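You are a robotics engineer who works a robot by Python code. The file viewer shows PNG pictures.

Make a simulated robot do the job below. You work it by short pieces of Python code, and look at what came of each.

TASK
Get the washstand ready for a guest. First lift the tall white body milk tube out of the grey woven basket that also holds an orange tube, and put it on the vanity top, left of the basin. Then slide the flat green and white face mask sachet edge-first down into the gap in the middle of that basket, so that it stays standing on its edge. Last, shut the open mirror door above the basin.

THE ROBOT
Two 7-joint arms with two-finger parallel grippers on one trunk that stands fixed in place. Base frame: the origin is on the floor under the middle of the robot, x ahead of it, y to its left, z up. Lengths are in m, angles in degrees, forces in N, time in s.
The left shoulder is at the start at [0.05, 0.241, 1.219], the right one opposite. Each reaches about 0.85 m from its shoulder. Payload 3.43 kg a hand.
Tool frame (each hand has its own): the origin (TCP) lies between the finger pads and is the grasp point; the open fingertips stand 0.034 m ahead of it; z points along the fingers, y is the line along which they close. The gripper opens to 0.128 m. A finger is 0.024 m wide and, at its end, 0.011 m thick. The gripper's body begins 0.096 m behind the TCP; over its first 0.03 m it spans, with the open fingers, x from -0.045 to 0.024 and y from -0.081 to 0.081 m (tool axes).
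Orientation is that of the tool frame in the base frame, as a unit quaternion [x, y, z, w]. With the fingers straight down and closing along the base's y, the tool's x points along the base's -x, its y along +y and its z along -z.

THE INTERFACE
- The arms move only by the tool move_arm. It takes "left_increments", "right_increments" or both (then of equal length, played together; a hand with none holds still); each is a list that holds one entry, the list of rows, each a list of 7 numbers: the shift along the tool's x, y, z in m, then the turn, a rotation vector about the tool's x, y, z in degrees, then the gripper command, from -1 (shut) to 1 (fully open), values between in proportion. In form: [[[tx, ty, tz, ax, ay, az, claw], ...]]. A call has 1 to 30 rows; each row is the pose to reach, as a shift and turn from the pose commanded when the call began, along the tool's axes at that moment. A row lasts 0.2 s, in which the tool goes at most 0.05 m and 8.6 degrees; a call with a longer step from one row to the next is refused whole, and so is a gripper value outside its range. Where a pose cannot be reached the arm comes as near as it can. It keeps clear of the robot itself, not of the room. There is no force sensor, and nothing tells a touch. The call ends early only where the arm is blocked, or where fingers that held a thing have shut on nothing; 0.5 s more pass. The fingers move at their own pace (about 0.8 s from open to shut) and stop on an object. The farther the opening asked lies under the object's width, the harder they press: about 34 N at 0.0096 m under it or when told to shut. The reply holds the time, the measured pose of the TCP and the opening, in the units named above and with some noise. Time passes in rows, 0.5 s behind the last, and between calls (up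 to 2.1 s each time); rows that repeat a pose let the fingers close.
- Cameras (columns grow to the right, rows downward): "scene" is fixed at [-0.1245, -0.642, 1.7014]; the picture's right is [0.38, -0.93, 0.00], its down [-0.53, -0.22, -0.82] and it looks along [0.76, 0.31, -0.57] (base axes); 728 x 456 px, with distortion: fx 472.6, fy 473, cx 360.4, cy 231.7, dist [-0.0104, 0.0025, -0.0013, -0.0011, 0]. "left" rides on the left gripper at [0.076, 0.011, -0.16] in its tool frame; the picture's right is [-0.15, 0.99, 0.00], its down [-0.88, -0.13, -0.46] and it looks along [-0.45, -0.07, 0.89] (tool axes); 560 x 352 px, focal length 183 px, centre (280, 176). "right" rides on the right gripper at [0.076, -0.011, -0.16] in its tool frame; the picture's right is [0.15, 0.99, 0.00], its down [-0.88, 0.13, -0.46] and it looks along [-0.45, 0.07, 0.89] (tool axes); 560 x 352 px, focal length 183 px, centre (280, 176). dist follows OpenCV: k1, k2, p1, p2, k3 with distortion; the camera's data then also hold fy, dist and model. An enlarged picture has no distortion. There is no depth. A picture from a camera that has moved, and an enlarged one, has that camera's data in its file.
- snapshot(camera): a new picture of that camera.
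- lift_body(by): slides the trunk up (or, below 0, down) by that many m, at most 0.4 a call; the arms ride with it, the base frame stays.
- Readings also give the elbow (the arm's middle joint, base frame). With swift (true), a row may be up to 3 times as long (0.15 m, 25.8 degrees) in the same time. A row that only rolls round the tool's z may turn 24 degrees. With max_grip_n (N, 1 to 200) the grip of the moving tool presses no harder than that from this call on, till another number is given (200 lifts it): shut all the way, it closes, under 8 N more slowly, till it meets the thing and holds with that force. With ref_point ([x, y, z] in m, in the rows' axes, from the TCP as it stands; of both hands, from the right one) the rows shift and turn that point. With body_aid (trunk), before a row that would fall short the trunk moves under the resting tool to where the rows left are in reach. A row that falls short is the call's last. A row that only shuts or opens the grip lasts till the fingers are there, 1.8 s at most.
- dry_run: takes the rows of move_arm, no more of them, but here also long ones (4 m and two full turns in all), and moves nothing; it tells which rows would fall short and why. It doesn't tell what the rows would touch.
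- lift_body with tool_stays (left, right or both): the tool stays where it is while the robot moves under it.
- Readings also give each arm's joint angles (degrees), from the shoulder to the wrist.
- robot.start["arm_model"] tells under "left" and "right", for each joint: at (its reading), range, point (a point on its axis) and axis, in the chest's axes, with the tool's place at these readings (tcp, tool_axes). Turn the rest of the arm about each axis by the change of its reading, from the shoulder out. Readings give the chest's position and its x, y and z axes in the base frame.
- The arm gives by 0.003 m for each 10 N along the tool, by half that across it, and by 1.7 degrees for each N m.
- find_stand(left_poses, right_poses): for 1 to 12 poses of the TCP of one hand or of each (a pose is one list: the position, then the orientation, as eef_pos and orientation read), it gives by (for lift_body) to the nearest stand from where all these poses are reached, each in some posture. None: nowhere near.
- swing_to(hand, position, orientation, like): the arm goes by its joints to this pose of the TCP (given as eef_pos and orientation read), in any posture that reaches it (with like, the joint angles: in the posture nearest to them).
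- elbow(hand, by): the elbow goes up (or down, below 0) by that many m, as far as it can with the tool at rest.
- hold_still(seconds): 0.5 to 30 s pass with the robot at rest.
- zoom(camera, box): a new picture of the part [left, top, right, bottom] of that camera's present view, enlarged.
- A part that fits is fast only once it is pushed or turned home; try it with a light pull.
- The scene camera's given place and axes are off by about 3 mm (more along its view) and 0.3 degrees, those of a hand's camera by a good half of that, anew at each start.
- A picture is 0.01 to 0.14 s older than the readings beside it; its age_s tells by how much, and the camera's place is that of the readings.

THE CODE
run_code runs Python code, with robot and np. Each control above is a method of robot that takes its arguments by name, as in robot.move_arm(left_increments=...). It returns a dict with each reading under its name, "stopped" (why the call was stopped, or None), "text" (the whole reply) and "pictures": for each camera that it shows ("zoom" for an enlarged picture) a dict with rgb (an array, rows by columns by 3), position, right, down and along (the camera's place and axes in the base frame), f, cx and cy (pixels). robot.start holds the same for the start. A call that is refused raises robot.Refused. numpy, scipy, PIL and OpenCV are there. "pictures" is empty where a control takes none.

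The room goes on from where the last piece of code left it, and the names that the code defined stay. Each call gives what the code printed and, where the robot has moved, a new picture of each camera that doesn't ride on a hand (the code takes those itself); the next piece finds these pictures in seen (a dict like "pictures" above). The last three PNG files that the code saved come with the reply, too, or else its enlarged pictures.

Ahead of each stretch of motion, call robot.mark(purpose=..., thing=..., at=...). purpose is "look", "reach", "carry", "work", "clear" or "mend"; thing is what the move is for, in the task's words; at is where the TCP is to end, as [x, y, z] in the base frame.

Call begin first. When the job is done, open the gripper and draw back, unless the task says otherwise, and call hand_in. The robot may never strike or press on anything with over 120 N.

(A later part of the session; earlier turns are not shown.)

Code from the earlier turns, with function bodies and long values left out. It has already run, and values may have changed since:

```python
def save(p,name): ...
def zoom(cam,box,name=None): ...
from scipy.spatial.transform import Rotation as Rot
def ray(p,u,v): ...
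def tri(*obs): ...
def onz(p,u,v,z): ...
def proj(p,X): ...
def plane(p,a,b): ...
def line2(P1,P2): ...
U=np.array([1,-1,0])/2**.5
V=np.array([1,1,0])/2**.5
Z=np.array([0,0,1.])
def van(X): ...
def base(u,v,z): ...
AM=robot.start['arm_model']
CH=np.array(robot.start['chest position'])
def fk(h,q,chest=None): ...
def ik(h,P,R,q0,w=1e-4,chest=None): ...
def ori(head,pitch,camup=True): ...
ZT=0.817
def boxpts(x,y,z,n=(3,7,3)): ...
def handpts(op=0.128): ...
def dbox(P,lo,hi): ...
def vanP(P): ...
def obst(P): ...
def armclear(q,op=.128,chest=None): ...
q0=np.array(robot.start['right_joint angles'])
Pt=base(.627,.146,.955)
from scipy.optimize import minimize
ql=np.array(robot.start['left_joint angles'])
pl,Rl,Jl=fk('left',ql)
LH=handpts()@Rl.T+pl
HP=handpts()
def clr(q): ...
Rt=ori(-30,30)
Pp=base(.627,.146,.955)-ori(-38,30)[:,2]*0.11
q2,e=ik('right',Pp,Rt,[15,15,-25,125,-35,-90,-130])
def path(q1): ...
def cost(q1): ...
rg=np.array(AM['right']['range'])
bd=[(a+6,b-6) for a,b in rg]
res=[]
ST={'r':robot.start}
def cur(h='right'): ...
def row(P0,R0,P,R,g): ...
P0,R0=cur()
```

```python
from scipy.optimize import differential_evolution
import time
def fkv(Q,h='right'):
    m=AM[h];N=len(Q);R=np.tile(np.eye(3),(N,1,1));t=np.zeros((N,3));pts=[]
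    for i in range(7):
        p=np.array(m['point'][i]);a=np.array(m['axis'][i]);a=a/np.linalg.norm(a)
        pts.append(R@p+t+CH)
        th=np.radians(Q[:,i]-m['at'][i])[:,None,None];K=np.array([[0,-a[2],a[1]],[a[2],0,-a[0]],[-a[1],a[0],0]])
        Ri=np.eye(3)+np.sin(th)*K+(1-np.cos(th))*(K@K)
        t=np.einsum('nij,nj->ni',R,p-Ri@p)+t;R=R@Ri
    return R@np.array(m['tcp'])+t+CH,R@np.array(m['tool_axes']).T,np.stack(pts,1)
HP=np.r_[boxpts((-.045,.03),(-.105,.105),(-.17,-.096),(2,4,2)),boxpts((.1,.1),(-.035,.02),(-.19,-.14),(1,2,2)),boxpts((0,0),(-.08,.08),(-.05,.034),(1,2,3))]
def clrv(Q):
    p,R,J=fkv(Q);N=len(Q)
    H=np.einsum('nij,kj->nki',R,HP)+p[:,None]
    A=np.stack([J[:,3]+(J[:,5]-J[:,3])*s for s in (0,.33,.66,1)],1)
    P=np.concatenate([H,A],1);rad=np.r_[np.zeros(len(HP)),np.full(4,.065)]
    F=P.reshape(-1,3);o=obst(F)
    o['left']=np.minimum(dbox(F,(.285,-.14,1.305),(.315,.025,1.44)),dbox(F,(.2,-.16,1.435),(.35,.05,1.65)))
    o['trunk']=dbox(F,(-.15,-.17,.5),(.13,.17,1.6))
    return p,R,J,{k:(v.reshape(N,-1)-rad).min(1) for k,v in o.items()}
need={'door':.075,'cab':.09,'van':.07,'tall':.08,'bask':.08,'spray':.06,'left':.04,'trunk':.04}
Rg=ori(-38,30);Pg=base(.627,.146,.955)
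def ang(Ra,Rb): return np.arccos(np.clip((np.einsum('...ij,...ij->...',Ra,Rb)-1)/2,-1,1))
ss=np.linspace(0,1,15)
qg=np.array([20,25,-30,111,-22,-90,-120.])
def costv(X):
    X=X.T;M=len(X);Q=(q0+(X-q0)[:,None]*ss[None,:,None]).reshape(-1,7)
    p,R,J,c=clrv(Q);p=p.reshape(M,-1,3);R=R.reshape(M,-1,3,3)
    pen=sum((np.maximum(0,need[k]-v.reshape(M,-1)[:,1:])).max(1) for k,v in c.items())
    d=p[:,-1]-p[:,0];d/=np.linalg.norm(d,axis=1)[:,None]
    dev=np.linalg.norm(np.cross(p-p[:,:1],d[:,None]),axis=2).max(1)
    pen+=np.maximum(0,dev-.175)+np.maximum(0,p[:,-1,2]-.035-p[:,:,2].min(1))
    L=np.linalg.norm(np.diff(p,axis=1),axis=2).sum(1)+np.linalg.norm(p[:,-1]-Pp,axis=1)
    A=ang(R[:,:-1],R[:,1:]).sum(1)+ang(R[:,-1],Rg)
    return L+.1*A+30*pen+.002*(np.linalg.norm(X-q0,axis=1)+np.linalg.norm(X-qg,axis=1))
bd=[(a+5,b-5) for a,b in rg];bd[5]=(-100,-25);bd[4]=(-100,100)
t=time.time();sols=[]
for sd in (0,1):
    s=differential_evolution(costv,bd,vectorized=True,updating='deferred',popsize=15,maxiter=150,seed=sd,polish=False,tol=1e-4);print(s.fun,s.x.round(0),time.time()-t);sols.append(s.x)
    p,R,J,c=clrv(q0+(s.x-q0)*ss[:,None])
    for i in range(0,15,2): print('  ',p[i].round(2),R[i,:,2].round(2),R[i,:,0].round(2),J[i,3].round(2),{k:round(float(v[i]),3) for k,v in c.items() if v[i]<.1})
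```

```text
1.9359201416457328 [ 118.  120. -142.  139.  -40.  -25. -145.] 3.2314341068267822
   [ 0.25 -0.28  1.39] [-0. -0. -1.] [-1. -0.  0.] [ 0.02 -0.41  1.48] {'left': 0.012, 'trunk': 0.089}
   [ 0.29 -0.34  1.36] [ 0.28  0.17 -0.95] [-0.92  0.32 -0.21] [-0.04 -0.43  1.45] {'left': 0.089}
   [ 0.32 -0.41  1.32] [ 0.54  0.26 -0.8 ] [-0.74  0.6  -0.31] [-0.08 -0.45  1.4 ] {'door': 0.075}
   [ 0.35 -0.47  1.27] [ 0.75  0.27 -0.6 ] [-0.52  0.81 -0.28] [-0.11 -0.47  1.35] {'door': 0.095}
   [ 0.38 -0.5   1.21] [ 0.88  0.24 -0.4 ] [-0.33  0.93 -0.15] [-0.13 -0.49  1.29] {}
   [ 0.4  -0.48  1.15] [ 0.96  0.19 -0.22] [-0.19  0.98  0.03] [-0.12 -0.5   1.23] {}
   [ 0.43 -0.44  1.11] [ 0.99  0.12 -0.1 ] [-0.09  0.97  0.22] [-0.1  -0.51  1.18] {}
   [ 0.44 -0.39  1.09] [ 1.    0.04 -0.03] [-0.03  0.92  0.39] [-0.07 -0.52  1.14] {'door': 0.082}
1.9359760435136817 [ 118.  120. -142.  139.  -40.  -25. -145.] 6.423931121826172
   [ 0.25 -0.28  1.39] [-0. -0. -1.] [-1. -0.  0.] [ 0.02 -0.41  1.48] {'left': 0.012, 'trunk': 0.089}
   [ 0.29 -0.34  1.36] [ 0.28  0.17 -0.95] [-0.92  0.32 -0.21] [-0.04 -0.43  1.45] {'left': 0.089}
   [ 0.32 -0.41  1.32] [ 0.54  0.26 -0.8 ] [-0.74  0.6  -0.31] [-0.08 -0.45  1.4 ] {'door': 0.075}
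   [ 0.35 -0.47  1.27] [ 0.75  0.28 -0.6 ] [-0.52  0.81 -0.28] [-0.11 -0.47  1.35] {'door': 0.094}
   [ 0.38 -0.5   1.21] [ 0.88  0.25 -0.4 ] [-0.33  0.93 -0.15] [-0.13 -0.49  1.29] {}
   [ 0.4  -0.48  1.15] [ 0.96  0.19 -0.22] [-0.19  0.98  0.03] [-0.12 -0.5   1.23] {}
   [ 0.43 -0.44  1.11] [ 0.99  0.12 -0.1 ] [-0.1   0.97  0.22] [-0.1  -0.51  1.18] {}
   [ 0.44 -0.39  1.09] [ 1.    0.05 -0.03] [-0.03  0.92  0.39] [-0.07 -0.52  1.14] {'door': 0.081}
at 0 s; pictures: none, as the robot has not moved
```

```python
def segcost(Qa,Qb,skipend=False):
    M=len(Qa);Q=(Qa[:,None]+(Qb-Qa)[:,None]*ss[None,:,None]).reshape(-1,7)
    p,R,J,c=clrv(Q);p=p.reshape(M,-1,3);R=R.reshape(M,-1,3,3)
    pen=sum((np.maximum(0,need[k]-v.reshape(M,-1)[:,1:])).max(1) for k,v in c.items())
    d=p[:,-1]-p[:,0];n=np.linalg.norm(d,axis=1)[:,None];d=d/(n+1e-9)
    s=np.clip(np.einsum('mki,mi->mk',p-p[:,:1],d),0,n)
    dev=np.linalg.norm(p-p[:,:1]-s[...,None]*d[:,None],axis=2).max(1)
    pen+=np.maximum(0,dev-.175)+np.maximum(0,np.minimum(p[:,0,2],p[:,-1,2])-.035-p[:,:,2].min(1))
    L=np.linalg.norm(np.diff(p,axis=1),axis=2).sum(1)
    A=ang(R[:,:-1],R[:,1:]).sum(1)
    return L+.1*A+30*pen+.002*np.linalg.norm(Qb-Qa,axis=1),p[:,-1],R[:,-1]
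def show(a,b):
    p,R,J,c=clrv(a+(b-a)*ss[:,None])
    for i in range(0,15,2): print('  ',p[i].round(2),R[i,:,2].round(2),R[i,:,0].round(2),J[i,3].round(2),{k:round(float(v[i]),3) for k,v in c.items() if v[i]<.1})
need.update(door=.06,bask=.07,van=.06)
def c1(X):
    X=X.T;c,p,R=segcost(np.tile(q0,(len(X),1)),X);return c+np.linalg.norm(p-Pp,axis=1)+.1*ang(R,Rg)+.002*np.linalg.norm(X-qg,axis=1)
b1=list(bd);b1[1]=(-18,65)
s=differential_evolution(c1,b1,vectorized=True,updating='deferred',popsize=15,maxiter=200,seed=0,polish=False,tol=1e-4);print(s.fun,s.x.round(0));show(q0,s.x);sol1=s.x
def c2(X):
    X=X.T;ca,_,_=segcost(np.tile(q0,(len(X),1)),X[:,:7]);cb,p,R=segcost(X[:,:7],X[:,7:]);return ca+cb+1.2*np.linalg.norm(p-Pp,axis=1)+.12*ang(R,Rg)+.002*np.linalg.norm(X[:,7:]-qg,axis=1)
b0=[(a+5,b-5) for a,b in rg];b2=list(b1);b2[1]=(-10,50);b2[5]=(-105,-40)
for sd in (0,1):
    s=differential_evolution(c2,b0+b2,vectorized=True,updating='deferred',popsize=8,maxiter=350,seed=sd,polish=False,tol=1e-4,recombination=.9,mutation=(.4,.8));print(s.fun,s.x.round(0));show(q0,s.x[:7]);print();show(s.x[:7],s.x[7:]);sols.append(s.x)
```

```text
2.2121527327774246 [  72.   49.   -8.   91.  -48.  -25. -145.]
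   [ 0.25 -0.28  1.39] [-0. -0. -1.] [-1. -0.  0.] [ 0.02 -0.41  1.48] {'left': 0.012, 'trunk': 0.089}
   [ 0.31 -0.3   1.42] [ 0.4   0.35 -0.85] [-0.91  0.15 -0.37] [-0.   -0.47  1.43] {'left': 0.056}
   [ 0.36 -0.34  1.48] [ 0.69  0.56 -0.45] [-0.71  0.4  -0.58] [-0.   -0.51  1.36] {'door': 0.068}
   [ 0.39 -0.39  1.54] [0.8  0.6  0.03] [-0.47  0.66 -0.58] [ 0.02 -0.54  1.29] {'door': 0.06}
   [ 0.41 -0.45  1.59] [0.75 0.47 0.46] [-0.3   0.87 -0.4 ] [ 0.06 -0.55  1.24] {}
   [ 0.43 -0.51  1.62] [0.61 0.23 0.76] [-0.22  0.97 -0.12] [ 0.12 -0.54  1.19] {}
   [ 0.45 -0.54  1.64] [ 0.45 -0.05  0.89] [-0.24  0.96  0.18] [ 0.19 -0.52  1.17] {}
   [ 0.47 -0.53  1.65] [ 0.33 -0.32  0.89] [-0.33  0.84  0.43] [ 0.25 -0.47  1.17] {'door': 0.06, 'cab': 0.098}
1.6509183580650382 [ -21.   10.   37.  122.  -32.   56. -134.  -20.   18.   -8.  136.  -34.
  -40. -131.]
   [ 0.25 -0.28  1.39] [-0. -0. -1.] [-1. -0.  0.] [ 0.02 -0.41  1.48] {'left': 0.012, 'trunk': 0.089}
   [ 0.28 -0.29  1.34] [ 0.    0.34 -0.94] [-1.   -0.02 -0.01] [ 0.05 -0.49  1.41] {'left': 0.067}
   [ 0.31 -0.3   1.3 ] [ 0.01  0.65 -0.76] [-1.    0.   -0.01] [ 0.07 -0.53  1.32] {'door': 0.095, 'left': 0.075}
   [ 0.33 -0.29  1.26] [ 0.05  0.88 -0.47] [-1.    0.07  0.02] [ 0.07 -0.55  1.21] {'door': 0.074, 'left': 0.088}
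   [ 0.34 -0.29  1.23] [ 0.14  0.98 -0.13] [-0.98  0.15  0.1 ] [ 0.05 -0.53  1.11] {'door': 0.075}
   [ 0.36 -0.29  1.21] [0.28 0.94 0.21] [-0.95  0.23  0.23] [ 0.03 -0.48  1.02] {'door': 0.077}
   [ 0.36 -0.31  1.19] [0.45 0.75 0.49] [-0.88  0.27  0.39] [-0.01 -0.4   0.96] {'door': 0.06}
   [ 0.36 -0.33  1.17] [0.62 0.45 0.65] [-0.78  0.25  0.57] [-0.04 -0.31  0.93] {'door': 0.079, 'trunk': 0.071}

   [ 0.36 -0.33  1.17] [0.62 0.45 0.65] [-0.78  0.25  0.57] [-0.04 -0.31  0.93] {'door': 0.079, 'trunk': 0.071}
   [ 0.4  -0.33  1.16] [0.7  0.33 0.63] [-0.71  0.22  0.67] [-0.04 -0.31  0.93] {'door': 0.061, 'trunk': 0.075}
   [ 0.43 -0.33  1.15] [0.79 0.22 0.57] [-0.61  0.18  0.77] [-0.04 -0.31  0.93] {'door': 0.061, 'trunk': 0.079}
   [ 0.45 -0.32  1.13] [0.86 0.12 0.49] [-0.5   0.13  0.85] [-0.04 -0.32  0.93] {'door': 0.062, 'trunk': 0.083}
   [ 0.47 -0.32  1.11] [0.93 0.03 0.37] [-0.37  0.08  0.92] [-0.03 -0.32  0.93] {'door': 0.073, 'trunk': 0.087}
   [ 0.48 -0.31  1.08] [ 0.97 -0.04  0.23] [-0.23  0.02  0.97] [-0.03 -0.33  0.93] {'door': 0.1, 'trunk': 0.073}
   [ 0.48 -0.29  1.05] [ 0.99 -0.11  0.08] [-0.08 -0.03  1.  ] [-0.03 -0.33  0.93] {'trunk': 0.056}
   [ 0.47 -0.28  1.01] [ 0.98 -0.17 -0.09] [ 0.08 -0.08  0.99] [-0.03 -0.33  0.93] {'bask': 0.092, 'trunk': 0.04}
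2.0711890197730933 [  33.   23.   29.  113.  -30.   57. -119.   36.   43.    2.  139.  -23.
  -40. -115.]
   [ 0.25 -0.28  1.39] [-0. -0. -1.] [-1. -0.  0.] [ 0.02 -0.41  1.48] {'left': 0.012, 'trunk': 0.089}
   [ 0.27 -0.3   1.38] [ 0.13  0.33 -0.93] [-0.99  0.04 -0.13] [ 0.02 -0.48  1.42] {'left': 0.067}
   [ 0.29 -0.3   1.37] [ 0.22  0.63 -0.74] [-0.97  0.11 -0.2 ] [ 0.03 -0.53  1.34] {'left': 0.072}
   [ 0.31 -0.3   1.37] [ 0.26  0.85 -0.46] [-0.96  0.18 -0.21] [ 0.06 -0.55  1.25] {'left': 0.077}
   [ 0.32 -0.3   1.38] [ 0.23  0.97 -0.11] [-0.96  0.21 -0.18] [ 0.09 -0.54  1.16] {'left': 0.1}
   [ 0.33 -0.31  1.4 ] [0.16 0.96 0.25] [-0.97  0.19 -0.11] [ 0.14 -0.51  1.09] {'door': 0.089}
   [ 0.33 -0.31  1.42] [0.06 0.82 0.57] [-0.99  0.11 -0.05] [ 0.18 -0.45  1.03] {'door': 0.065}
   [ 0.34 -0.32  1.44] [-0.05  0.58  0.81] [-1.   -0.04 -0.03] [ 0.22 -0.37  0.99] {'door': 0.06, 'left': 0.081}

   [ 0.34 -0.32  1.44] [-0.05  0.58  0.81] [-1.   -0.04 -0.03] [ 0.22 -0.37  0.99] {'door': 0.06, 'left': 0.081}
   [ 0.35 -0.32  1.47] [0.02 0.49 0.87] [-1.   -0.03  0.04] [ 0.22 -0.38  1.  ] {'door': 0.062, 'left': 0.077}
   [ 0.36 -0.32  1.5 ] [0.09 0.4  0.91] [-0.99 -0.03  0.12] [ 0.22 -0.4   1.01] {'door': 0.061, 'left': 0.076}
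   [ 0.37 -0.32  1.51] [0.18 0.31 0.93] [-0.98 -0.03  0.2 ] [ 0.21 -0.41  1.01] {'door': 0.061, 'left': 0.078}
   [ 0.38 -0.32  1.52] [0.27 0.21 0.94] [-0.96 -0.04  0.28] [ 0.21 -0.42  1.02] {'door': 0.06, 'left': 0.083}
   [ 0.39 -0.33  1.52] [0.36 0.12 0.92] [-0.93 -0.05  0.37] [ 0.21 -0.43  1.03] {'door': 0.06, 'left': 0.074}
   [ 0.4  -0.33  1.52] [0.46 0.02 0.89] [-0.88 -0.07  0.46] [ 0.2  -0.44  1.04] {'door': 0.06, 'left': 0.067}
   [ 0.41 -0.33  1.5 ] [ 0.56 -0.08  0.83] [-0.83 -0.08  0.55] [ 0.2  -0.45  1.05] {'door': 0.06, 'left': 0.063}
at 0 s; pictures: none, as the robot has not moved
```

```python
Pp=np.array([.462,-.268,1.005]);Rp=ori(-27,22)
q2,e=ik('right',Pp,Rp,[5,15,-12,135,-32,-80,-133]);print(q2.round(0),e,clr(q2)[2])
need.update(door=.085,bask=.07,van=.06,trunk=.05,left=.05)
def c3(X):
    X=X.T;n=len(X);return segcost(np.tile(q0,(n,1)),X)[0]+segcost(np.tile(q2,(n,1)),X)[0]
s=differential_evolution(c3,b0,x0=sols[2][:7],vectorized=True,updating='deferred',popsize=15,maxiter=200,seed=0,polish=False,tol=1e-4);print(s.fun,s.x.round(0));qa=s.x;show(q0,qa);print();show(qa,q2)
```

```text
[  -1.   13.  -24.  137.  -40.  -85. -137.] 1.8381981536736633e-06 {'door': np.float64(0.10622709007648272), 'cab': np.float64(0.32135769099341216), 'van': np.float64(0.10827557263339974), 'tall': np.float64(0.1991646168174234), 'bask': np.float64(0.08499910087471065), 'spray': np.float64(0.1487155735612886), 'left': np.float64(0.14535248517150223), 'trunk': np.float64(0.025427057492193164)}
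2.753716735773579 [ -30.    6.   40.  114.  -33.   69. -156.]
   [ 0.25 -0.28  1.39] [-0. -0. -1.] [-1. -0.  0.] [ 0.02 -0.41  1.48] {'left': 0.012, 'trunk': 0.089}
   [ 0.28 -0.3   1.34] [-0.02  0.35 -0.94] [-1.   -0.08 -0.  ] [ 0.05 -0.49  1.41] {'left': 0.072}
   [ 0.31 -0.31  1.29] [-0.03  0.66 -0.75] [-1.   -0.08 -0.03] [ 0.07 -0.54  1.31] {'door': 0.096, 'left': 0.09}
   [ 0.33 -0.32  1.24] [ 0.01  0.88 -0.47] [-1.   -0.01 -0.04] [ 0.07 -0.55  1.21] {'door': 0.085}
   [ 0.34 -0.32  1.2 ] [ 0.12  0.98 -0.14] [-0.99  0.12 -0.01] [ 0.04 -0.53  1.1 ] {}
   [ 0.34 -0.33  1.16] [0.29 0.94 0.18] [-0.96  0.28  0.09] [ 0.   -0.47  1.02] {'door': 0.095}
   [ 0.34 -0.34  1.12] [0.5  0.76 0.42] [-0.87  0.43  0.26] [-0.05 -0.39  0.96] {'door': 0.094}
   [ 0.33 -0.35  1.07] [0.7  0.46 0.54] [-0.71  0.53  0.47] [-0.09 -0.29  0.94] {'van': 0.061, 'trunk': 0.05}

   [ 0.33 -0.35  1.07] [0.7  0.46 0.54] [-0.71  0.53  0.47] [-0.09 -0.29  0.94] {'van': 0.061, 'trunk': 0.05}
   [ 0.4  -0.35  1.08] [0.8  0.28 0.53] [-0.59  0.5   0.63] [-0.07 -0.29  0.93] {'door': 0.085, 'van': 0.073, 'bask': 0.095, 'trunk': 0.053}
   [ 0.45 -0.35  1.08] [0.88 0.1  0.46] [-0.46  0.43  0.78] [-0.04 -0.29  0.93] {'door': 0.091, 'van': 0.089, 'bask': 0.071, 'trunk': 0.056}
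   [ 0.49 -0.34  1.08] [ 0.94 -0.05  0.34] [-0.31  0.32  0.89] [-0.02 -0.29  0.92] {'bask': 0.082, 'trunk': 0.058}
   [ 0.51 -0.33  1.07] [ 0.96 -0.18  0.19] [-0.15  0.2   0.97] [ 0.   -0.3   0.92] {'bask': 0.093, 'spray': 0.094, 'trunk': 0.056}
   [ 0.51 -0.31  1.05] [ 0.96 -0.28  0.01] [0.01 0.07 1.  ] [ 0.02 -0.3   0.91] {'door': 0.085, 'spray': 0.098, 'trunk': 0.044}
   [ 0.5  -0.29  1.03] [ 0.91 -0.36 -0.19] [ 0.18 -0.06  0.98] [ 0.05 -0.3   0.91] {'door': 0.089, 'trunk': 0.031}
   [ 0.46 -0.27  1.  ] [ 0.83 -0.42 -0.37] [ 0.33 -0.17  0.93] [ 0.07 -0.3   0.92] {'bask': 0.085, 'trunk': 0.017}
at 0 s; pictures: none, as the robot has not moved
```

```python
_ob=obst
def obst(P):
    o=_ob(P);o['tubes']=dbox(vanP(P),(.55,.11,ZT),(.64,.18,.982));return o
need.update(door=.08,bask=.07,van=.065,trunk=.045,left=.05,tubes=.045)
Pp=np.array([.458,-.272,1.02]);Rp=ori(-20,20)
q2,e=ik('right',Pp,Rp,[-3,27,-25,135,-22,-75,-123]);print(q2.round(0),e,clr(q2)[2])
s=differential_evolution(c3,b0,x0=qa,vectorized=True,updating='deferred',popsize=15,maxiter=200,seed=0,polish=False,tol=1e-4);print(s.fun,s.x.round(0));qa=s.x;show(q0,qa);print();show(qa,q2)
```

```text
[   1.   28.  -26.  142.  -30.  -85. -130.] 2.083605779894202e-06 {'door': np.float64(0.10529863780867031), 'cab': np.float64(0.3062216442403173), 'van': np.float64(0.0843613375976753), 'tall': np.float64(0.20792630796764897), 'bask': np.float64(0.10090612901154757), 'spray': np.float64(0.15915405043603814), 'tubes': np.float64(0.04582751010063628), 'left': np.float64(0.13788647456629197), 'trunk': np.float64(0.05396956150955365)}
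1.9758859012210646 [ -29.    5.   38.  116.  -27.   62. -153.]
   [ 0.25 -0.28  1.39] [-0. -0. -1.] [-1. -0.  0.] [ 0.02 -0.41  1.48] {'left': 0.012, 'trunk': 0.089}
   [ 0.28 -0.3   1.34] [-0.02  0.37 -0.93] [-1.   -0.07 -0.  ] [ 0.05 -0.49  1.41] {'left': 0.07}
   [ 0.31 -0.3   1.29] [-0.03  0.69 -0.72] [-1.   -0.07 -0.02] [ 0.07 -0.54  1.31] {'door': 0.094, 'left': 0.083}
   [ 0.33 -0.31  1.25] [ 0.01  0.91 -0.41] [-1.    0.   -0.02] [ 0.07 -0.55  1.2 ] {'door': 0.08}
   [ 0.34 -0.31  1.22] [ 0.12  0.99 -0.05] [-0.99  0.12  0.04] [ 0.04 -0.53  1.1 ] {'door': 0.099}
   [ 0.35 -0.32  1.18] [0.3  0.91 0.28] [-0.95  0.26  0.16] [ 0.   -0.47  1.01] {'door': 0.086}
   [ 0.35 -0.34  1.14] [0.51 0.68 0.53] [-0.86  0.37  0.34] [-0.04 -0.38  0.96] {'door': 0.087}
   [ 0.34 -0.36  1.1 ] [0.7  0.34 0.63] [-0.71  0.43  0.56] [-0.08 -0.28  0.94] {'van': 0.065, 'trunk': 0.045}

   [ 0.34 -0.36  1.1 ] [0.7  0.34 0.63] [-0.71  0.43  0.56] [-0.08 -0.28  0.94] {'van': 0.065, 'trunk': 0.045}
   [ 0.4  -0.36  1.11] [0.78 0.21 0.58] [-0.62  0.35  0.7 ] [-0.06 -0.3   0.93] {'door': 0.089, 'van': 0.088, 'trunk': 0.06}
   [ 0.45 -0.34  1.11] [0.86 0.1  0.5 ] [-0.5   0.26  0.82] [-0.04 -0.31  0.93] {'door': 0.082, 'tubes': 0.082, 'trunk': 0.075}
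   [ 0.49 -0.33  1.11] [0.93 0.   0.37] [-0.36  0.16  0.92] [-0.01 -0.32  0.93] {'door': 0.08, 'tubes': 0.066, 'trunk': 0.089}
   [ 0.51 -0.31  1.1 ] [ 0.98 -0.08  0.2 ] [-0.2   0.07  0.98] [ 0.01 -0.34  0.93] {'door': 0.08, 'tubes': 0.073, 'trunk': 0.081}
   [ 0.51 -0.29  1.07] [ 0.99 -0.15  0.02] [-0.02 -0.01  1.  ] [ 0.03 -0.35  0.93] {'door': 0.083, 'tubes': 0.071, 'trunk': 0.067}
   [ 0.49 -0.28  1.05] [ 0.96 -0.23 -0.17] [ 0.15 -0.07  0.99] [ 0.05 -0.37  0.93] {'door': 0.09, 'van': 0.099, 'tubes': 0.058, 'trunk': 0.054}
   [ 0.46 -0.27  1.02] [ 0.88 -0.32 -0.34] [ 0.32 -0.12  0.94] [ 0.07 -0.38  0.94] {'van': 0.089, 'tubes': 0.046, 'trunk': 0.041}
at 0 s; pictures: none, as the robot has not moved
```

```python
def upd(o):
    ST['r']=o
    p,R=cur();print('t',o['time_s'],'stopped',o['stopped'],'| tcp',p,'van',van(p),'z',R[:,2].round(3),'x',R[:,0].round(3),'open',o['right_opening'],'q',o['right_joint angles'],'elb',o['right_elbow'],'chest',o['chest position'][2]);return o
def swing(q):
    p,R,_=fk('right',q)
    return upd(robot.swing_to(hand='right',position=[float(x) for x in p],orientation=[float(x) for x in Rot.from_matrix(R).as_quat()],like=[float(x) for x in q]))
qa=np.array([-28,9,36,116,-27,63,-152.]);show(q0,qa);show(qa,q2)
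robot.mark(purpose='reach',thing='body milk tube',at=[float(x) for x in Pg])
o=swing(qa)
```

```text
[ 0.25 -0.28  1.39] [-0. -0. -1.] [-1. -0.  0.] [ 0.02 -0.41  1.48] {'left': 0.012, 'trunk': 0.089}
   [ 0.28 -0.3   1.34] [-0.03  0.36 -0.93] [-1.   -0.07  0.  ] [ 0.05 -0.49  1.41] {'left': 0.07}
   [ 0.31 -0.3   1.29] [-0.04  0.67 -0.74] [-1.   -0.07 -0.01] [ 0.07 -0.54  1.32] {'door': 0.094, 'left': 0.082}
   [ 0.33 -0.3   1.25] [-0.    0.9  -0.44] [-1.   -0.01 -0.  ] [ 0.07 -0.55  1.21] {'door': 0.078, 'left': 0.099}
   [ 0.34 -0.31  1.21] [ 0.09  0.99 -0.1 ] [-0.99  0.1   0.05] [ 0.04 -0.53  1.11] {'door': 0.091}
   [ 0.35 -0.31  1.18] [0.26 0.94 0.24] [-0.96  0.22  0.16] [ 0.01 -0.48  1.02] {'door': 0.088}
   [ 0.35 -0.32  1.15] [0.46 0.74 0.49] [-0.89  0.33  0.32] [-0.04 -0.4   0.97] {'door': 0.081}
   [ 0.34 -0.34  1.11] [0.65 0.43 0.62] [-0.76  0.39  0.52] [-0.08 -0.3   0.94] {'van': 0.077, 'trunk': 0.066}
   [ 0.34 -0.34  1.11] [0.65 0.43 0.62] [-0.76  0.39  0.52] [-0.08 -0.3   0.94] {'van': 0.077, 'trunk': 0.066}
   [ 0.41 -0.34  1.12] [0.76 0.29 0.59] [-0.65  0.34  0.68] [-0.06 -0.31  0.94] {'door': 0.067, 'van': 0.091, 'trunk': 0.078}
   [ 0.46 -0.33  1.12] [0.85 0.16 0.5 ] [-0.53  0.26  0.81] [-0.03 -0.32  0.93] {'door': 0.065, 'tubes': 0.081, 'trunk': 0.089}
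   [ 0.49 -0.31  1.12] [0.93 0.05 0.38] [-0.38  0.18  0.91] [-0.01 -0.34  0.93] {'door': 0.065, 'tubes': 0.07, 'trunk': 0.097}
   [ 0.51 -0.3   1.1 ] [ 0.98 -0.05  0.21] [-0.21  0.09  0.97] [ 0.01 -0.35  0.93] {'door': 0.076, 'tubes': 0.073, 'trunk': 0.085}
   [ 0.51 -0.28  1.08] [ 0.99 -0.14  0.03] [-0.03  0.01  1.  ] [ 0.03 -0.36  0.93] {'door': 0.081, 'tubes': 0.072, 'trunk': 0.069}
   [ 0.49 -0.27  1.05] [ 0.96 -0.23 -0.16] [ 0.15 -0.06  0.99] [ 0.05 -0.37  0.94] {'door': 0.091, 'van': 0.098, 'tubes': 0.06, 'trunk': 0.055}
   [ 0.46 -0.27  1.02] [ 0.88 -0.32 -0.34] [ 0.32 -0.12  0.94] [ 0.07 -0.38  0.94] {'van': 0.089, 'tubes': 0.046, 'trunk': 0.041}
Traceback (most recent call last):
  File "code14", line 10, in <module>
    o=swing(qa)
  File "code14", line 7, in swing
    return upd(robot.swing_to(hand='right',position=[float(x) for x in p],orientation=[float(x) for x in Rot.from_matrix(R).as_quat()],like=[float(x) for x in q]))
               ~~~~~~~~~~~~~~^^^^^^^^^^^^^^^^^^^^^^^^^^^^^^^^^^^^^^^^^^^^^^^^^^^^^^^^^^^^^^^^^^^^^^^^^^^^^^^^^^^^^^^^^^^^^^^^^^^^^^^^^^^^^^^^^^^^^^^^^^^^^^^^^^^^^
Refused: it found no way there; nothing moved
at 0 s; pictures: scene
```

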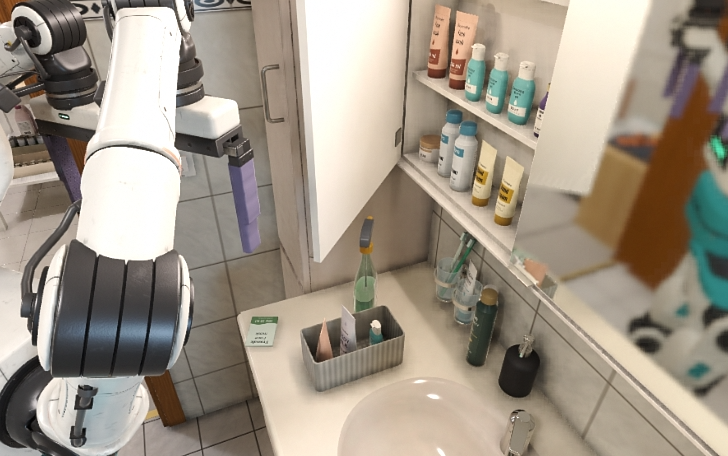

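```python
P0,R0=cur()
Q=np.r_[np.linspace(q0,qa,12)[1:],np.linspace(qa,q2,10)[1:]]
o=robot.dry_run(right_increments=[[row(P0,R0,*fk('right',q)[:2],1) for q in Q]]);print(o['text'])
p,R,_=fk('right',qa);print(robot.find_stand(right_poses=[[*map(float,p),*map(float,Rot.from_matrix(R).as_quat())]])['text'])
need.update(door=.075,bask=.065,van=.06,trunk=.04,left=.065,tubes=.04)
for lo in (20,35):
    b3=list(b0);b3[1]=(lo,80);b3[3]=(10,130)
    s=differential_evolution(c3,b3,vectorized=True,updating='deferred',popsize=15,maxiter=200,seed=0,polish=False,tol=1e-4);print(s.fun,s.x.round(0));show(q0,s.x);print();show(s.x,q2);sols.append(s.x)
```

```text
right hand would fall short: row 17, 18, 19, 20 (row 17: joint 3, 7 at its end (1 is at the shoulder); short by 0.003 m and 54.0 degrees; another posture of the arm reaches the last pose; with body_aid the robot looks for a place from which the rows are in reach)
by: 0.0
2.4447625170416094 [ -27.   20.   37.  104.  -26.   75. -150.]
   [ 0.25 -0.28  1.39] [-0. -0. -1.] [-1. -0.  0.] [ 0.02 -0.41  1.48] {'left': 0.012, 'trunk': 0.089}
   [ 0.28 -0.3   1.35] [-0.03  0.34 -0.94] [-1.   -0.05  0.01] [ 0.05 -0.48  1.42] {'left': 0.07}
   [ 0.31 -0.31  1.31] [-0.04  0.64 -0.77] [-1.   -0.05  0.01] [ 0.07 -0.53  1.33] {'door': 0.093, 'left': 0.091}
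   [ 0.33 -0.33  1.26] [-0.02  0.86 -0.51] [-1.    0.    0.03] [ 0.07 -0.55  1.24] {'door': 0.075}
   [ 0.34 -0.33  1.22] [ 0.07  0.98 -0.19] [-0.99  0.09  0.09] [ 0.05 -0.54  1.14] {'door': 0.097}
   [ 0.35 -0.34  1.17] [0.21 0.97 0.12] [-0.96  0.18  0.2 ] [ 0.02 -0.5   1.06] {'door': 0.081}
   [ 0.35 -0.36  1.12] [0.4  0.84 0.38] [-0.9   0.27  0.35] [-0.02 -0.44  0.99] {'door': 0.079}
   [ 0.34 -0.37  1.07] [0.6  0.6  0.54] [-0.79  0.32  0.52] [-0.07 -0.36  0.96] {'van': 0.063}

   [ 0.34 -0.37  1.07] [0.6  0.6  0.54] [-0.79  0.32  0.52] [-0.07 -0.36  0.96] {'van': 0.063}
   [ 0.41 -0.35  1.08] [0.73 0.45 0.51] [-0.67  0.32  0.67] [-0.04 -0.36  0.95] {'door': 0.075, 'van': 0.076, 'bask': 0.095, 'tubes': 0.092}
   [ 0.47 -0.34  1.09] [0.84 0.3  0.45] [-0.53  0.29  0.8 ] [-0.02 -0.36  0.94] {'door': 0.075, 'van': 0.088, 'bask': 0.076, 'tubes': 0.07}
   [ 0.51 -0.32  1.09] [0.93 0.15 0.34] [-0.37  0.23  0.9 ] [-0.   -0.37  0.94] {'door': 0.079, 'bask': 0.094, 'tubes': 0.04}
   [ 0.53 -0.3   1.08] [0.98 0.01 0.2 ] [-0.2   0.16  0.97] [ 0.02 -0.37  0.94] {'door': 0.084, 'tubes': 0.05}
   [ 0.52 -0.29  1.06] [ 0.99 -0.11  0.03] [-0.02  0.07  1.  ] [ 0.04 -0.37  0.94] {'door': 0.075, 'tubes': 0.056, 'trunk': 0.085}
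   [ 0.5  -0.28  1.04] [ 0.96 -0.22 -0.16] [ 0.16 -0.03  0.99] [ 0.05 -0.38  0.94] {'door': 0.085, 'van': 0.097, 'tubes': 0.056, 'trunk': 0.062}
   [ 0.46 -0.27  1.02] [ 0.88 -0.32 -0.34] [ 0.32 -0.12  0.94] [ 0.07 -0.38  0.94] {'van': 0.089, 'tubes': 0.046, 'trunk': 0.041}
2.5598376266042795 [ -31.   35.   38.   92.  -28.  108. -135.]
   [ 0.25 -0.28  1.39] [-0. -0. -1.] [-1. -0.  0.] [ 0.02 -0.41  1.48] {'left': 0.012, 'trunk': 0.089}
   [ 0.27 -0.31  1.35] [-0.08  0.27 -0.96] [-1.   -0.01  0.08] [ 0.05 -0.47  1.43] {'door': 0.098, 'left': 0.073}
   [ 0.29 -0.34  1.31] [-0.15  0.52 -0.84] [-0.99 -0.01  0.17] [ 0.07 -0.52  1.35] {'door': 0.084}
   [ 0.3  -0.36  1.26] [-0.18  0.73 -0.65] [-0.97 -0.01  0.26] [ 0.07 -0.55  1.27] {'door': 0.075}
   [ 0.3  -0.37  1.2 ] [-0.17  0.89 -0.42] [-0.93 -0.01  0.37] [ 0.06 -0.55  1.19] {'door': 0.096}
   [ 0.29 -0.38  1.14] [-0.1   0.98 -0.16] [-0.88 -0.01  0.47] [ 0.03 -0.53  1.11] {}
   [ 0.27 -0.38  1.08] [0.03 1.   0.09] [-0.81 -0.03  0.58] [-0.01 -0.49  1.04] {}
   [ 0.24 -0.36  1.03] [0.2  0.93 0.3 ] [-0.73 -0.06  0.68] [-0.06 -0.43  1.  ] {'van': 0.06}

   [ 0.24 -0.36  1.03] [0.2  0.93 0.3 ] [-0.73 -0.06  0.68] [-0.06 -0.43  1.  ] {'van': 0.06}
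   [ 0.34 -0.33  1.04] [0.46 0.82 0.34] [-0.67  0.07  0.74] [-0.05 -0.42  0.99] {'door': 0.091, 'van': 0.071}
   [ 0.43 -0.31  1.05] [0.68 0.65 0.35] [-0.56  0.15  0.81] [-0.03 -0.42  0.97] {'door': 0.075, 'van': 0.087}
   [ 0.49 -0.29  1.06] [0.84 0.44 0.31] [-0.42  0.18  0.89] [-0.01 -0.41  0.96] {'door': 0.078, 'van': 0.097, 'bask': 0.075, 'tubes': 0.051}
   [ 0.52 -0.29  1.06] [0.95 0.21 0.22] [-0.26  0.16  0.95] [ 0.01 -0.4   0.96] {'door': 0.09, 'bask': 0.086, 'spray': 0.081, 'tubes': 0.044}
   [ 0.53 -0.28  1.06] [ 1.   -0.    0.07] [-0.07  0.1   0.99] [ 0.03 -0.39  0.95] {'door': 0.075, 'bask': 0.099, 'spray': 0.089, 'tubes': 0.041}
   [ 0.51 -0.28  1.04] [ 0.98 -0.18 -0.12] [ 0.13 -0.    0.99] [ 0.05 -0.39  0.94] {'door': 0.083, 'van': 0.097, 'tubes': 0.057, 'trunk': 0.07}
   [ 0.46 -0.27  1.02] [ 0.88 -0.32 -0.34] [ 0.32 -0.12  0.94] [ 0.07 -0.38  0.94] {'van': 0.089, 'tubes': 0.046, 'trunk': 0.041}
at 0 s; pictures: scene
```

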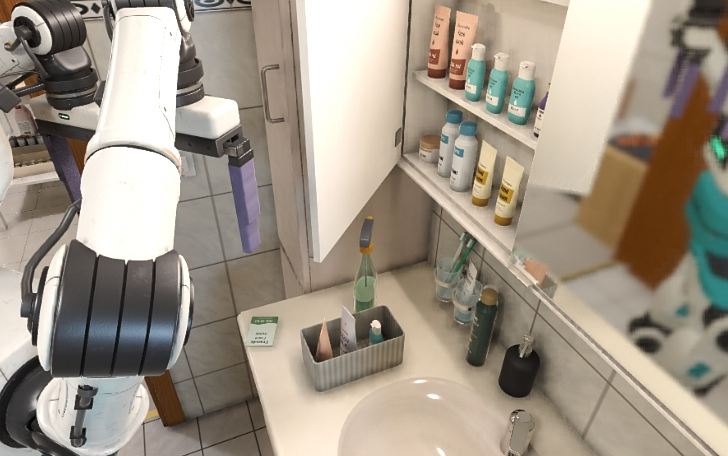

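```python
qa=np.array([-30,33,38,95,-28,100,-138.]);show(q0,qa);print();show(qa,q2)
o=swing(qa)
```

```text
[ 0.25 -0.28  1.39] [-0. -0. -1.] [-1. -0.  0.] [ 0.02 -0.41  1.48] {'left': 0.012, 'trunk': 0.089}
   [ 0.27 -0.31  1.35] [-0.07  0.28 -0.96] [-1.   -0.02  0.06] [ 0.05 -0.47  1.42] {'door': 0.1, 'left': 0.071}
   [ 0.29 -0.33  1.31] [-0.12  0.54 -0.83] [-0.99 -0.02  0.13] [ 0.07 -0.52  1.35] {'door': 0.087}
   [ 0.3  -0.35  1.26] [-0.14  0.76 -0.64] [-0.98 -0.01  0.2 ] [ 0.07 -0.55  1.27] {'door': 0.075}
   [ 0.31 -0.36  1.2 ] [-0.11  0.91 -0.39] [-0.96  0.01  0.29] [ 0.06 -0.55  1.18] {'door': 0.093}
   [ 0.3  -0.37  1.15] [-0.03  0.99 -0.13] [-0.92  0.02  0.4 ] [ 0.03 -0.53  1.1 ] {}
   [ 0.29 -0.37  1.09] [0.11 0.99 0.12] [-0.86  0.03  0.51] [-0.01 -0.48  1.04] {}
   [ 0.27 -0.36  1.04] [0.29 0.9  0.33] [-0.79  0.03  0.62] [-0.06 -0.42  0.99] {'van': 0.067}

   [ 0.27 -0.36  1.04] [0.29 0.9  0.33] [-0.79  0.03  0.62] [-0.06 -0.42  0.99] {'van': 0.067}
   [ 0.36 -0.33  1.06] [0.52 0.77 0.37] [-0.7   0.14  0.7 ] [-0.04 -0.41  0.98] {'door': 0.069, 'van': 0.08}
   [ 0.44 -0.31  1.07] [0.72 0.59 0.38] [-0.58  0.2   0.79] [-0.03 -0.41  0.97] {'door': 0.061, 'van': 0.093, 'bask': 0.095, 'tubes': 0.092}
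   [ 0.5  -0.3   1.07] [0.87 0.38 0.33] [-0.43  0.21  0.88] [-0.01 -0.4   0.96] {'door': 0.068, 'bask': 0.083, 'tubes': 0.045}
   [ 0.52 -0.29  1.07] [0.96 0.17 0.22] [-0.25  0.17  0.95] [ 0.01 -0.4   0.95] {'door': 0.084, 'bask': 0.093, 'spray': 0.087, 'tubes': 0.043}
   [ 0.53 -0.28  1.06] [ 1.   -0.03  0.07] [-0.07  0.1   0.99] [ 0.03 -0.39  0.95] {'door': 0.075, 'spray': 0.094, 'tubes': 0.046, 'trunk': 0.099}
   [ 0.51 -0.28  1.04] [ 0.97 -0.19 -0.13] [ 0.13 -0.01  0.99] [ 0.05 -0.39  0.94] {'door': 0.083, 'van': 0.097, 'tubes': 0.058, 'trunk': 0.069}
   [ 0.46 -0.27  1.02] [ 0.88 -0.32 -0.34] [ 0.32 -0.12  0.94] [ 0.07 -0.38  0.94] {'van': 0.089, 'tubes': 0.046, 'trunk': 0.041}
Traceback (most recent call last):
  File "code16", line 3, in <module>
    o=swing(qa)
  File "code14", line 7, in swing
    return upd(robot.swing_to(hand='right',position=[float(x) for x in p],orientation=[float(x) for x in Rot.from_matrix(R).as_quat()],like=[float(x) for x in q]))
               ~~~~~~~~~~~~~~^^^^^^^^^^^^^^^^^^^^^^^^^^^^^^^^^^^^^^^^^^^^^^^^^^^^^^^^^^^^^^^^^^^^^^^^^^^^^^^^^^^^^^^^^^^^^^^^^^^^^^^^^^^^^^^^^^^^^^^^^^^^^^^^^^^^^
Refused: it found no way there; nothing moved
at 0 s; pictures: scene
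```

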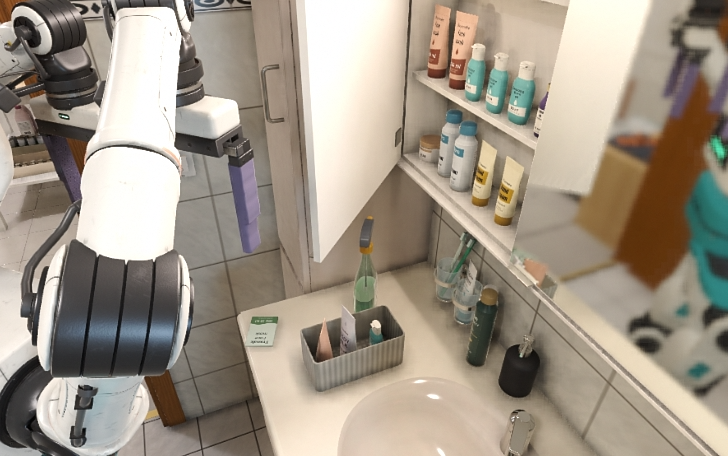

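```python
CMD={}
def plan(W,g0=None,step=.04,astep=7.5,start=None):
    """W: list of (P,R,grip[,step]) -> rows"""
    P0,R0=start if start is not None else CMD.get('pose',cur())
    Pa,Ra=P0,R0;ga=CMD.get('g',1.0) if g0 is None else g0;rows=[];poses=[]
    for w in W:
        P,R,g=w[:3];st=w[3] if len(w)>3 else step
        rv=Rot.from_matrix(Ra.T@R).as_rotvec()
        n=max(1,int(np.ceil(max(np.linalg.norm(P-Pa)/st,np.degrees(np.linalg.norm(rv))/astep)-1e-9)))
        for i in range(1,n+1):
            s=i/n;Pi=Pa+(P-Pa)*s;Ri=Ra@Rot.from_rotvec(rv*s).as_matrix()
            rows.append(row(P0,R0,Pi,Ri,ga+(g-ga)*s));poses.append((Pi,Ri,ga+(g-ga)*s))
        Pa,Ra,ga=P,R,g
    return rows,poses
def go(W,step=.04,astep=7.5,**kw):
    rows,poses=plan(W,step=step,astep=astep)
    o=robot.move_arm(right_increments=[rows],**kw);upd(o)
    CMD['g']=W[-1][2]
    if o['stopped'] is None and np.linalg.norm(cur()[0]-W[-1][0])<.008: CMD['pose']=(W[-1][0].copy(),W[-1][1].copy())
    else: CMD.pop('pose',None);print(o['text'])
    print('  rows',len(rows),'err mm',((cur()[0]-W[-1][0])*1000).round(1),'deg',np.degrees(Rot.from_matrix(cur()[1]@W[-1][1].T).as_rotvec()).round(2))
    return o
def dry(W,**kw):
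    rows,poses=plan(W,**kw);print(len(rows),robot.dry_run(right_increments=[rows])['text'])
def G(w): return float(np.clip(2*w/.128-1,-1,1))
W=[(*fk('right',q0+(qa-q0)*s)[:2],1.0) for s in (.06,.12,.18,.24)]
dry(W,astep=8.4);o=go(W,astep=8.4);print(o['pictures'].keys())
save(robot.snapshot(camera='right')['pictures']['right'],'a.png')
```

```text
4 every row is in reach
t 1.3 stopped None | tcp [ 0.2891 -0.3224  1.3232] van [ 0.4324 -0.0235  1.3232] z [-0.103  0.461 -0.881] x [-0.994 -0.027  0.102] open 0.1281 q [3.2, 121.3, 28.9, 92.5, -23.1, 110.0, -149.6] elb [0.057, -0.5026, 1.3889] chest 1.2175
  rows 4 err mm [ 1.7  0.9 -0.1] deg [ 0.11 -0.2   0.14]
dict_keys([])
at 1 s; pictures: scene, a.png
```

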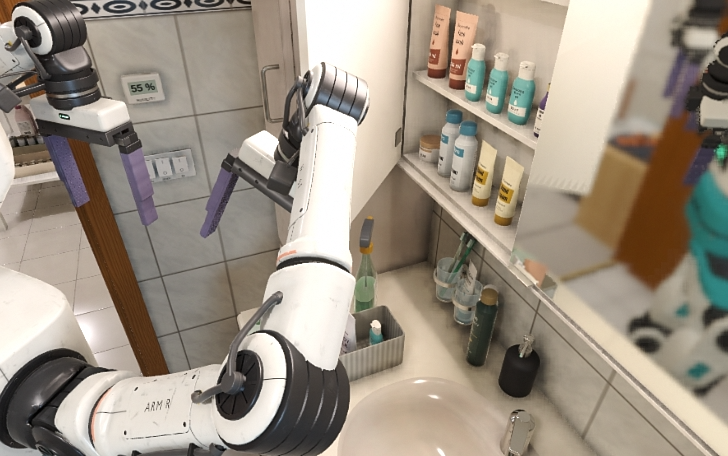

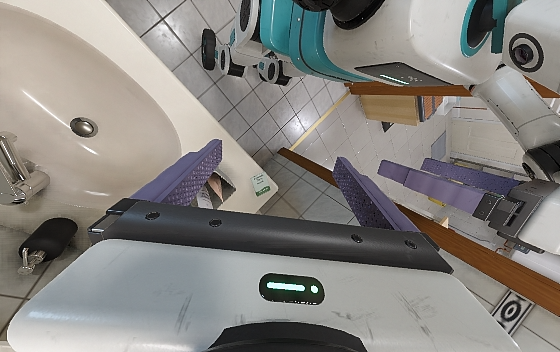

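```python
zr1=zoom('right',[195,150,295,220],'a.png')
qn=np.array(ST['r']['right_joint angles']);show(qn,qa)
o=swing(qa);CMD.pop('pose',None)
r2=robot.snapshot(camera='right')['pictures']['right'];save(r2,'b.png')
```

```text
[ 0.29 -0.32  1.32] [-0.11  0.46 -0.88] [-0.99 -0.03  0.1 ] [ 0.06 -0.5   1.39] {'door': 0.096, 'left': 0.096}
   [ 0.3  -0.34  1.29] [-0.14  0.64 -0.75] [-0.99 -0.03  0.16] [ 0.07 -0.53  1.33] {'door': 0.077}
   [ 0.31 -0.35  1.25] [-0.15  0.79 -0.59] [-0.98 -0.03  0.21] [ 0.07 -0.55  1.26] {'door': 0.07}
   [ 0.31 -0.36  1.21] [-0.13  0.91 -0.4 ] [-0.96 -0.01  0.28] [ 0.06 -0.55  1.19] {'door': 0.085}
   [ 0.31 -0.36  1.17] [-0.07  0.98 -0.2 ] [-0.93  0.    0.36] [ 0.04 -0.54  1.13] {}
   [ 0.3  -0.36  1.12] [ 0.02  1.   -0.  ] [-0.9   0.02  0.44] [ 0.01 -0.51  1.07] {}
   [ 0.28 -0.36  1.08] [0.14 0.97 0.18] [-0.85  0.03  0.53] [-0.02 -0.47  1.02] {}
   [ 0.27 -0.36  1.04] [0.29 0.9  0.33] [-0.79  0.03  0.62] [-0.06 -0.42  0.99] {'van': 0.067}
Traceback (most recent call last):
  File "code18", line 4, in <module>
    o=swing(qa);CMD.pop('pose',None)
  File "code14", line 7, in swing
    return upd(robot.swing_to(hand='right',position=[float(x) for x in p],orientation=[float(x) for x in Rot.from_matrix(R).as_quat()],like=[float(x) for x in q]))
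               ~~~~~~~~~~~~~~^^^^^^^^^^^^^^^^^^^^^^^^^^^^^^^^^^^^^^^^^^^^^^^^^^^^^^^^^^^^^^^^^^^^^^^^^^^^^^^^^^^^^^^^^^^^^^^^^^^^^^^^^^^^^^^^^^^^^^^^^^^^^^^^^^^^^
Refused: it found no way there; nothing moved
at 1 s; pictures: scene, a.png
```

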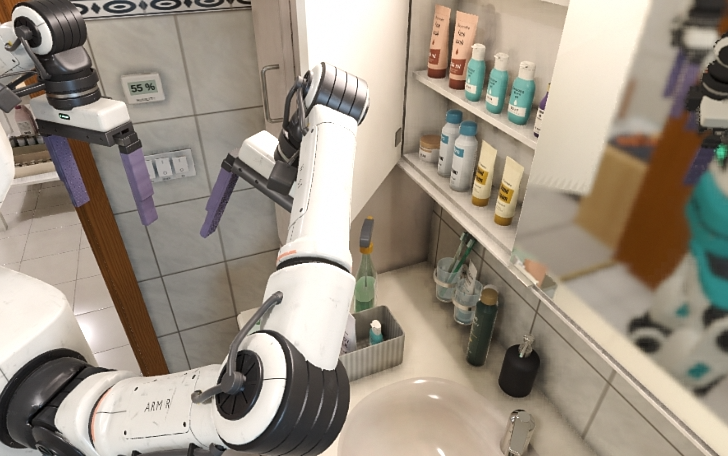

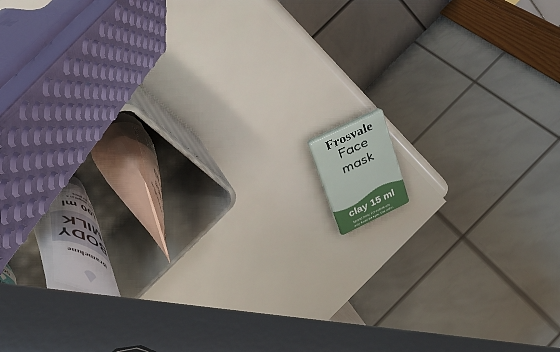

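```python
def jac(q):
    Q=np.r_[q[None],q+np.eye(7)*1e-3];p,R,_=fkv(Q)
    return p[0],R[0],np.r_[(p[1:]-p[0]).T,Rot.from_matrix(R[1:]@R[0].T).as_rotvec().T]/np.radians(1e-3)
def simrows(q,poses,sub=4):
    q=np.array(q,float);out=[];Pa,Ra,_=fk('right',q)
    for P,R,*_ in poses:
        rv=Rot.from_matrix(Ra.T@R).as_rotvec()
        for s in np.arange(1,sub+1)/sub:
            Pi=Pa+(P-Pa)*s;Ri=Ra@Rot.from_rotvec(rv*s).as_matrix()
            for it in range(2):
                p,r_,J=jac(q);e=np.r_[Pi-p,Rot.from_matrix(Ri@r_.T).as_rotvec()]
                q=np.clip(q+np.degrees(J.T@np.linalg.solve(J@J.T+1e-4*np.eye(6),e)),rg[:,0],rg[:,1])
        Pa,Ra=P,R;out.append(q.copy())
    return np.array(out)
print(simrows(q0,W)[-1].round(1),qn)
W2=[(*fk('right',q)[:2],1.0) for q in np.r_[np.linspace(qn,qa,13)[1:],np.linspace(qa,q2,15)[1:]]]
rows,poses=plan(W2,astep=8.5,step=.049);print(simrows(qn,poses).round(0))
print(robot.dry_run(right_increments=[[row(*CMD['pose'],*w) for w in W2]])['text'])
```

```text
[   6.1  123.6   23.9   92.8  -21.5  109.1 -151.9] [   3.2  121.3   28.9   92.5  -23.1  110.  -149.6]
[[   2.  115.   26.   93.  -22.  109. -150.]
 [   2.  109.   24.   93.  -22.  107. -150.]
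 [   2.  102.   21.   93.  -22.  106. -150.]
 [   4.   93.   19.   93.  -24.  106. -147.]
 [   5.   81.   22.   94.  -28.  108. -141.]
 [  -0.   71.   28.   94.  -30.  108. -137.]
 [  -6.   63.   32.   94.  -31.  108. -136.]
 [ -11.   56.   35.   94.  -31.  107. -135.]
 [ -16.   50.   37.   94.  -31.  106. -135.]
 [ -20.   44.   38.   95.  -31.  104. -135.]
 [ -24.   37.   39.   95.  -30.  103. -136.]
 [ -28.   31.   39.   95.  -30.  101. -136.]
 [ -27.   30.   38.   97.  -31.   95. -135.]
 [ -25.   29.   36.   98.  -32.   89. -134.]
 [ -22.   27.   32.  102.  -35.   77. -131.]
 [ -19.   25.   29.  105.  -38.   65. -128.]
 [ -17.   23.   25.  108.  -42.   53. -125.]
 [ -16.   22.   21.  112.  -46.   40. -122.]
 [ -15.   22.   16.  115.  -51.   27. -117.]
 [ -14.   26.    9.  119.  -55.   11. -111.]
 [ -13.   35.   -1.  122.  -53.   -9. -107.]
 [  -9.   40.  -10.  125.  -45.  -26. -110.]
 [  -5.   41.  -15.  129.  -38.  -39. -116.]
 [  -3.   38.  -19.  132.  -33.  -50. -121.]
 [  -1.   35.  -21.  135.  -30.  -62. -125.]
 [  -0.   31.  -23.  139.  -29.  -73. -129.]
 [  -0.   27.  -25.  142.  -30.  -84. -132.]]
right hand would fall short: row 26 (row 26: joint 6, 7 at its end (1 is at the shoulder); short by 0.011 m and 138.0 degrees; another posture of the arm reaches the last pose; with body_aid the robot looks for a place from which the rows are in reach)
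at 1 s; pictures: scene
```

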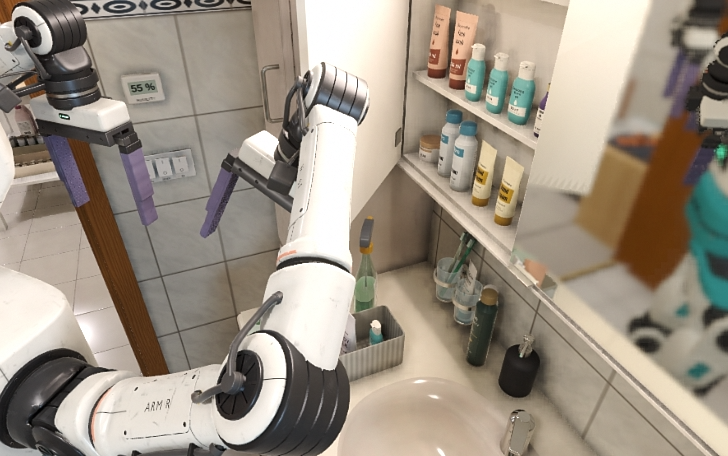

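```python
from scipy.special import comb
def bez(C,n):
    k=len(C)-1;t=np.linspace(0,1,n)[:,None];i=np.arange(k+1)[None];return (comb(k,i)*t**i*(1-t)**(k-i))@C
Pp=np.array([.474,-.286,1.008]);Rp=ori(-31,24)
q2,e=ik('right',Pp,Rp,[5,25,-25,133,-26,-90,-125]);print(q2.round(0),e)
need.update(door=.075,bask=.065,van=.06,trunk=.04,left=.065,tubes=.022)
NB=30
def pc(X):
    M=len(X);Q=np.concatenate([bez(np.r_[qn[None],x.reshape(-1,7),q2[None]],NB) for x in X])
    p,R,J,c=clrv(Q);p=p.reshape(M,NB,3);R=R.reshape(M,NB,3,3);Q=Q.reshape(M,NB,7)
    pen=sum((np.maximum(0,need[k]-v.reshape(M,NB))**2).sum(1) for k,v in c.items())
    lim=(np.maximum(0,Q-(rg[:,1]-7))**2+np.maximum(0,rg[:,0]+7-Q)**2)[:,2:].sum((1,2))
    return NB*((np.diff(p,axis=1)**2).sum((1,2))*2+.02*(ang(R[:,:-1],R[:,1:])**2).sum(1)+2e-6*(np.diff(Q,axis=1)**2).sum((1,2)))+100*pen+1e-3*lim
def fg(x):
    X=np.r_[x[None],x+np.eye(len(x))*1e-4]*50;c=pc(X);return c[0],(c[1:]-c[0])/1e-4
x0=np.r_[(qn+qa)/2,qa,qa,(qa+q2)/2]/50
s=minimize(fg,x0,jac=True,method='L-BFGS-B',options={'maxiter':300});print(s.fun)
QB=bez(np.r_[qn[None],s.x.reshape(-1,7)*50,q2[None]],30);p,R,J,c=clrv(QB)
W2=[(p[i],R[i],1.0) for i in range(1,30)];qs=simrows(qn,W2)
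for i in range(1,30,2): print(p[i].round(2),R[i,:,2].round(2),QB[i].round(0),qs[i-1].round(0),{k:round(float(v[i]),3) for k,v in c.items() if v[i]<.08})
print('max step',np.linalg.norm(np.diff(p,axis=0),axis=1).max(),np.degrees(ang(R[:-1],R[1:])).max())
def unwrap(rows):
    prev=np.zeros(3)
    for r_ in rows:
        v=np.array(r_[3:6]);n=np.linalg.norm(v)
        if n>90:
            w=v*(1-360/n)
            if np.linalg.norm(w-prev)<np.linalg.norm(v-prev): v=w
        r_[3:6]=map(float,v);prev=v
    return rows
_plan=plan
def plan(*a,**k):
    rows,poses=_plan(*a,**k);return unwrap(rows),poses
dry(W2,astep=8.5,step=.049)
```

```text
[   9.   23.  -29.  135.  -33.  -96. -128.] 1.5479538260635114e-06
0.8439135415121293
[ 0.3  -0.32  1.31] [-0.09  0.53 -0.84] [   1.  115.   33.   95.  -25.  107. -145.] [   4.  117.   27.   95.  -23.  106. -148.] {}
[ 0.31 -0.31  1.28] [-0.03  0.67 -0.74] [  -4.  101.   39.  102.  -29.  101. -139.] [   8.  106.   23.  102.  -26.   98. -144.] {}
[ 0.32 -0.29  1.24] [ 0.04  0.79 -0.61] [ -10.   88.   44.  108.  -33.   93. -137.] [  14.   86.   22.  108.  -34.   95. -135.] {}
[ 0.33 -0.28  1.21] [ 0.13  0.88 -0.46] [ -16.   76.   47.  114.  -37.   86. -136.] [   8.   67.   32.  114.  -44.   93. -127.] {'door': 0.077}
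[ 0.34 -0.27  1.18] [ 0.24  0.92 -0.32] [ -23.   66.   47.  120.  -40.   77. -137.] [  -1.   54.   38.  120.  -51.   89. -125.] {'door': 0.074}
[ 0.35 -0.26  1.14] [ 0.36  0.91 -0.2 ] [ -30.   57.   45.  124.  -44.   67. -138.] [  -9.   42.   40.  124.  -57.   83. -124.] {'door': 0.075}
[ 0.36 -0.25  1.11] [ 0.49  0.87 -0.09] [ -36.   50.   40.  128.  -46.   56. -139.] [ -16.   31.   40.  128.  -64.   76. -124.] {'door': 0.079}
[ 0.37 -0.25  1.08] [ 0.63  0.78 -0.01] [ -40.   44.   33.  131.  -49.   43. -140.] [ -21.   21.   37.  131.  -70.   68. -123.] {'door': 0.074}
[ 0.38 -0.24  1.06] [0.76 0.65 0.05] [ -42.   39.   25.  134.  -50.   29. -140.] [ -25.   12.   33.  134.  -78.   58. -120.] {'door': 0.072}
[ 0.4  -0.25  1.04] [0.88 0.47 0.08] [ -41.   36.   15.  136.  -51.   12. -140.] [ -27.    2.   27.  136.  -89.   48. -114.] {'door': 0.076}
[ 0.42 -0.25  1.03] [0.96 0.25 0.08] [ -36.   34.    4.  137.  -50.   -7. -139.] [ -27.   -8.   21.  137. -104.   38. -103.] {}
[ 0.44 -0.26  1.02] [1.   0.03 0.03] [ -29.   31.   -7.  138.  -48.  -28. -137.] [ -23.  -23.   19.  138. -125.   36.  -89.] {'tubes': 0.077, 'trunk': 0.061}
[ 0.46 -0.27  1.01] [ 0.98 -0.18 -0.08] [ -18.   29.  -17.  138.  -45.  -50. -134.] [ -21.  -23.   11.  138. -160.   30.  -57.] {'tubes': 0.055, 'trunk': 0.05}
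[ 0.47 -0.28  1.01] [ 0.91 -0.35 -0.22] [  -5.   27.  -25.  137.  -40.  -73. -131.] [ -15.  -23.    9.  139. -164.   37.  -42.] {'tubes': 0.045, 'trunk': 0.038}
[ 0.47 -0.29  1.01] [ 0.78 -0.47 -0.41] [   9.   23.  -29.  135.  -33.  -96. -128.] [ -16.  -23.   -3.  144. -164.   60.  -12.] {'van': 0.079, 'tubes': 0.04, 'trunk': 0.054}
max step 0.018478562748872916 8.767816300370145
Traceback (most recent call last):
  File "code20", line 35, in <module>
    dry(W2,astep=8.5,step=.049)
    ~~~^^^^^^^^^^^^^^^^^^^^^^^^
  File "code17", line 25, in dry
    rows,poses=plan(W,**kw);print(len(rows),robot.dry_run(right_increments=[rows])['text'])
                                            ~~~~~~~~~~~~~^^^^^^^^^^^^^^^^^^^^^^^^^
Refused: the rows must be a list of 1 to 30 entries
at 1 s; pictures: none, as the robot has not moved
```

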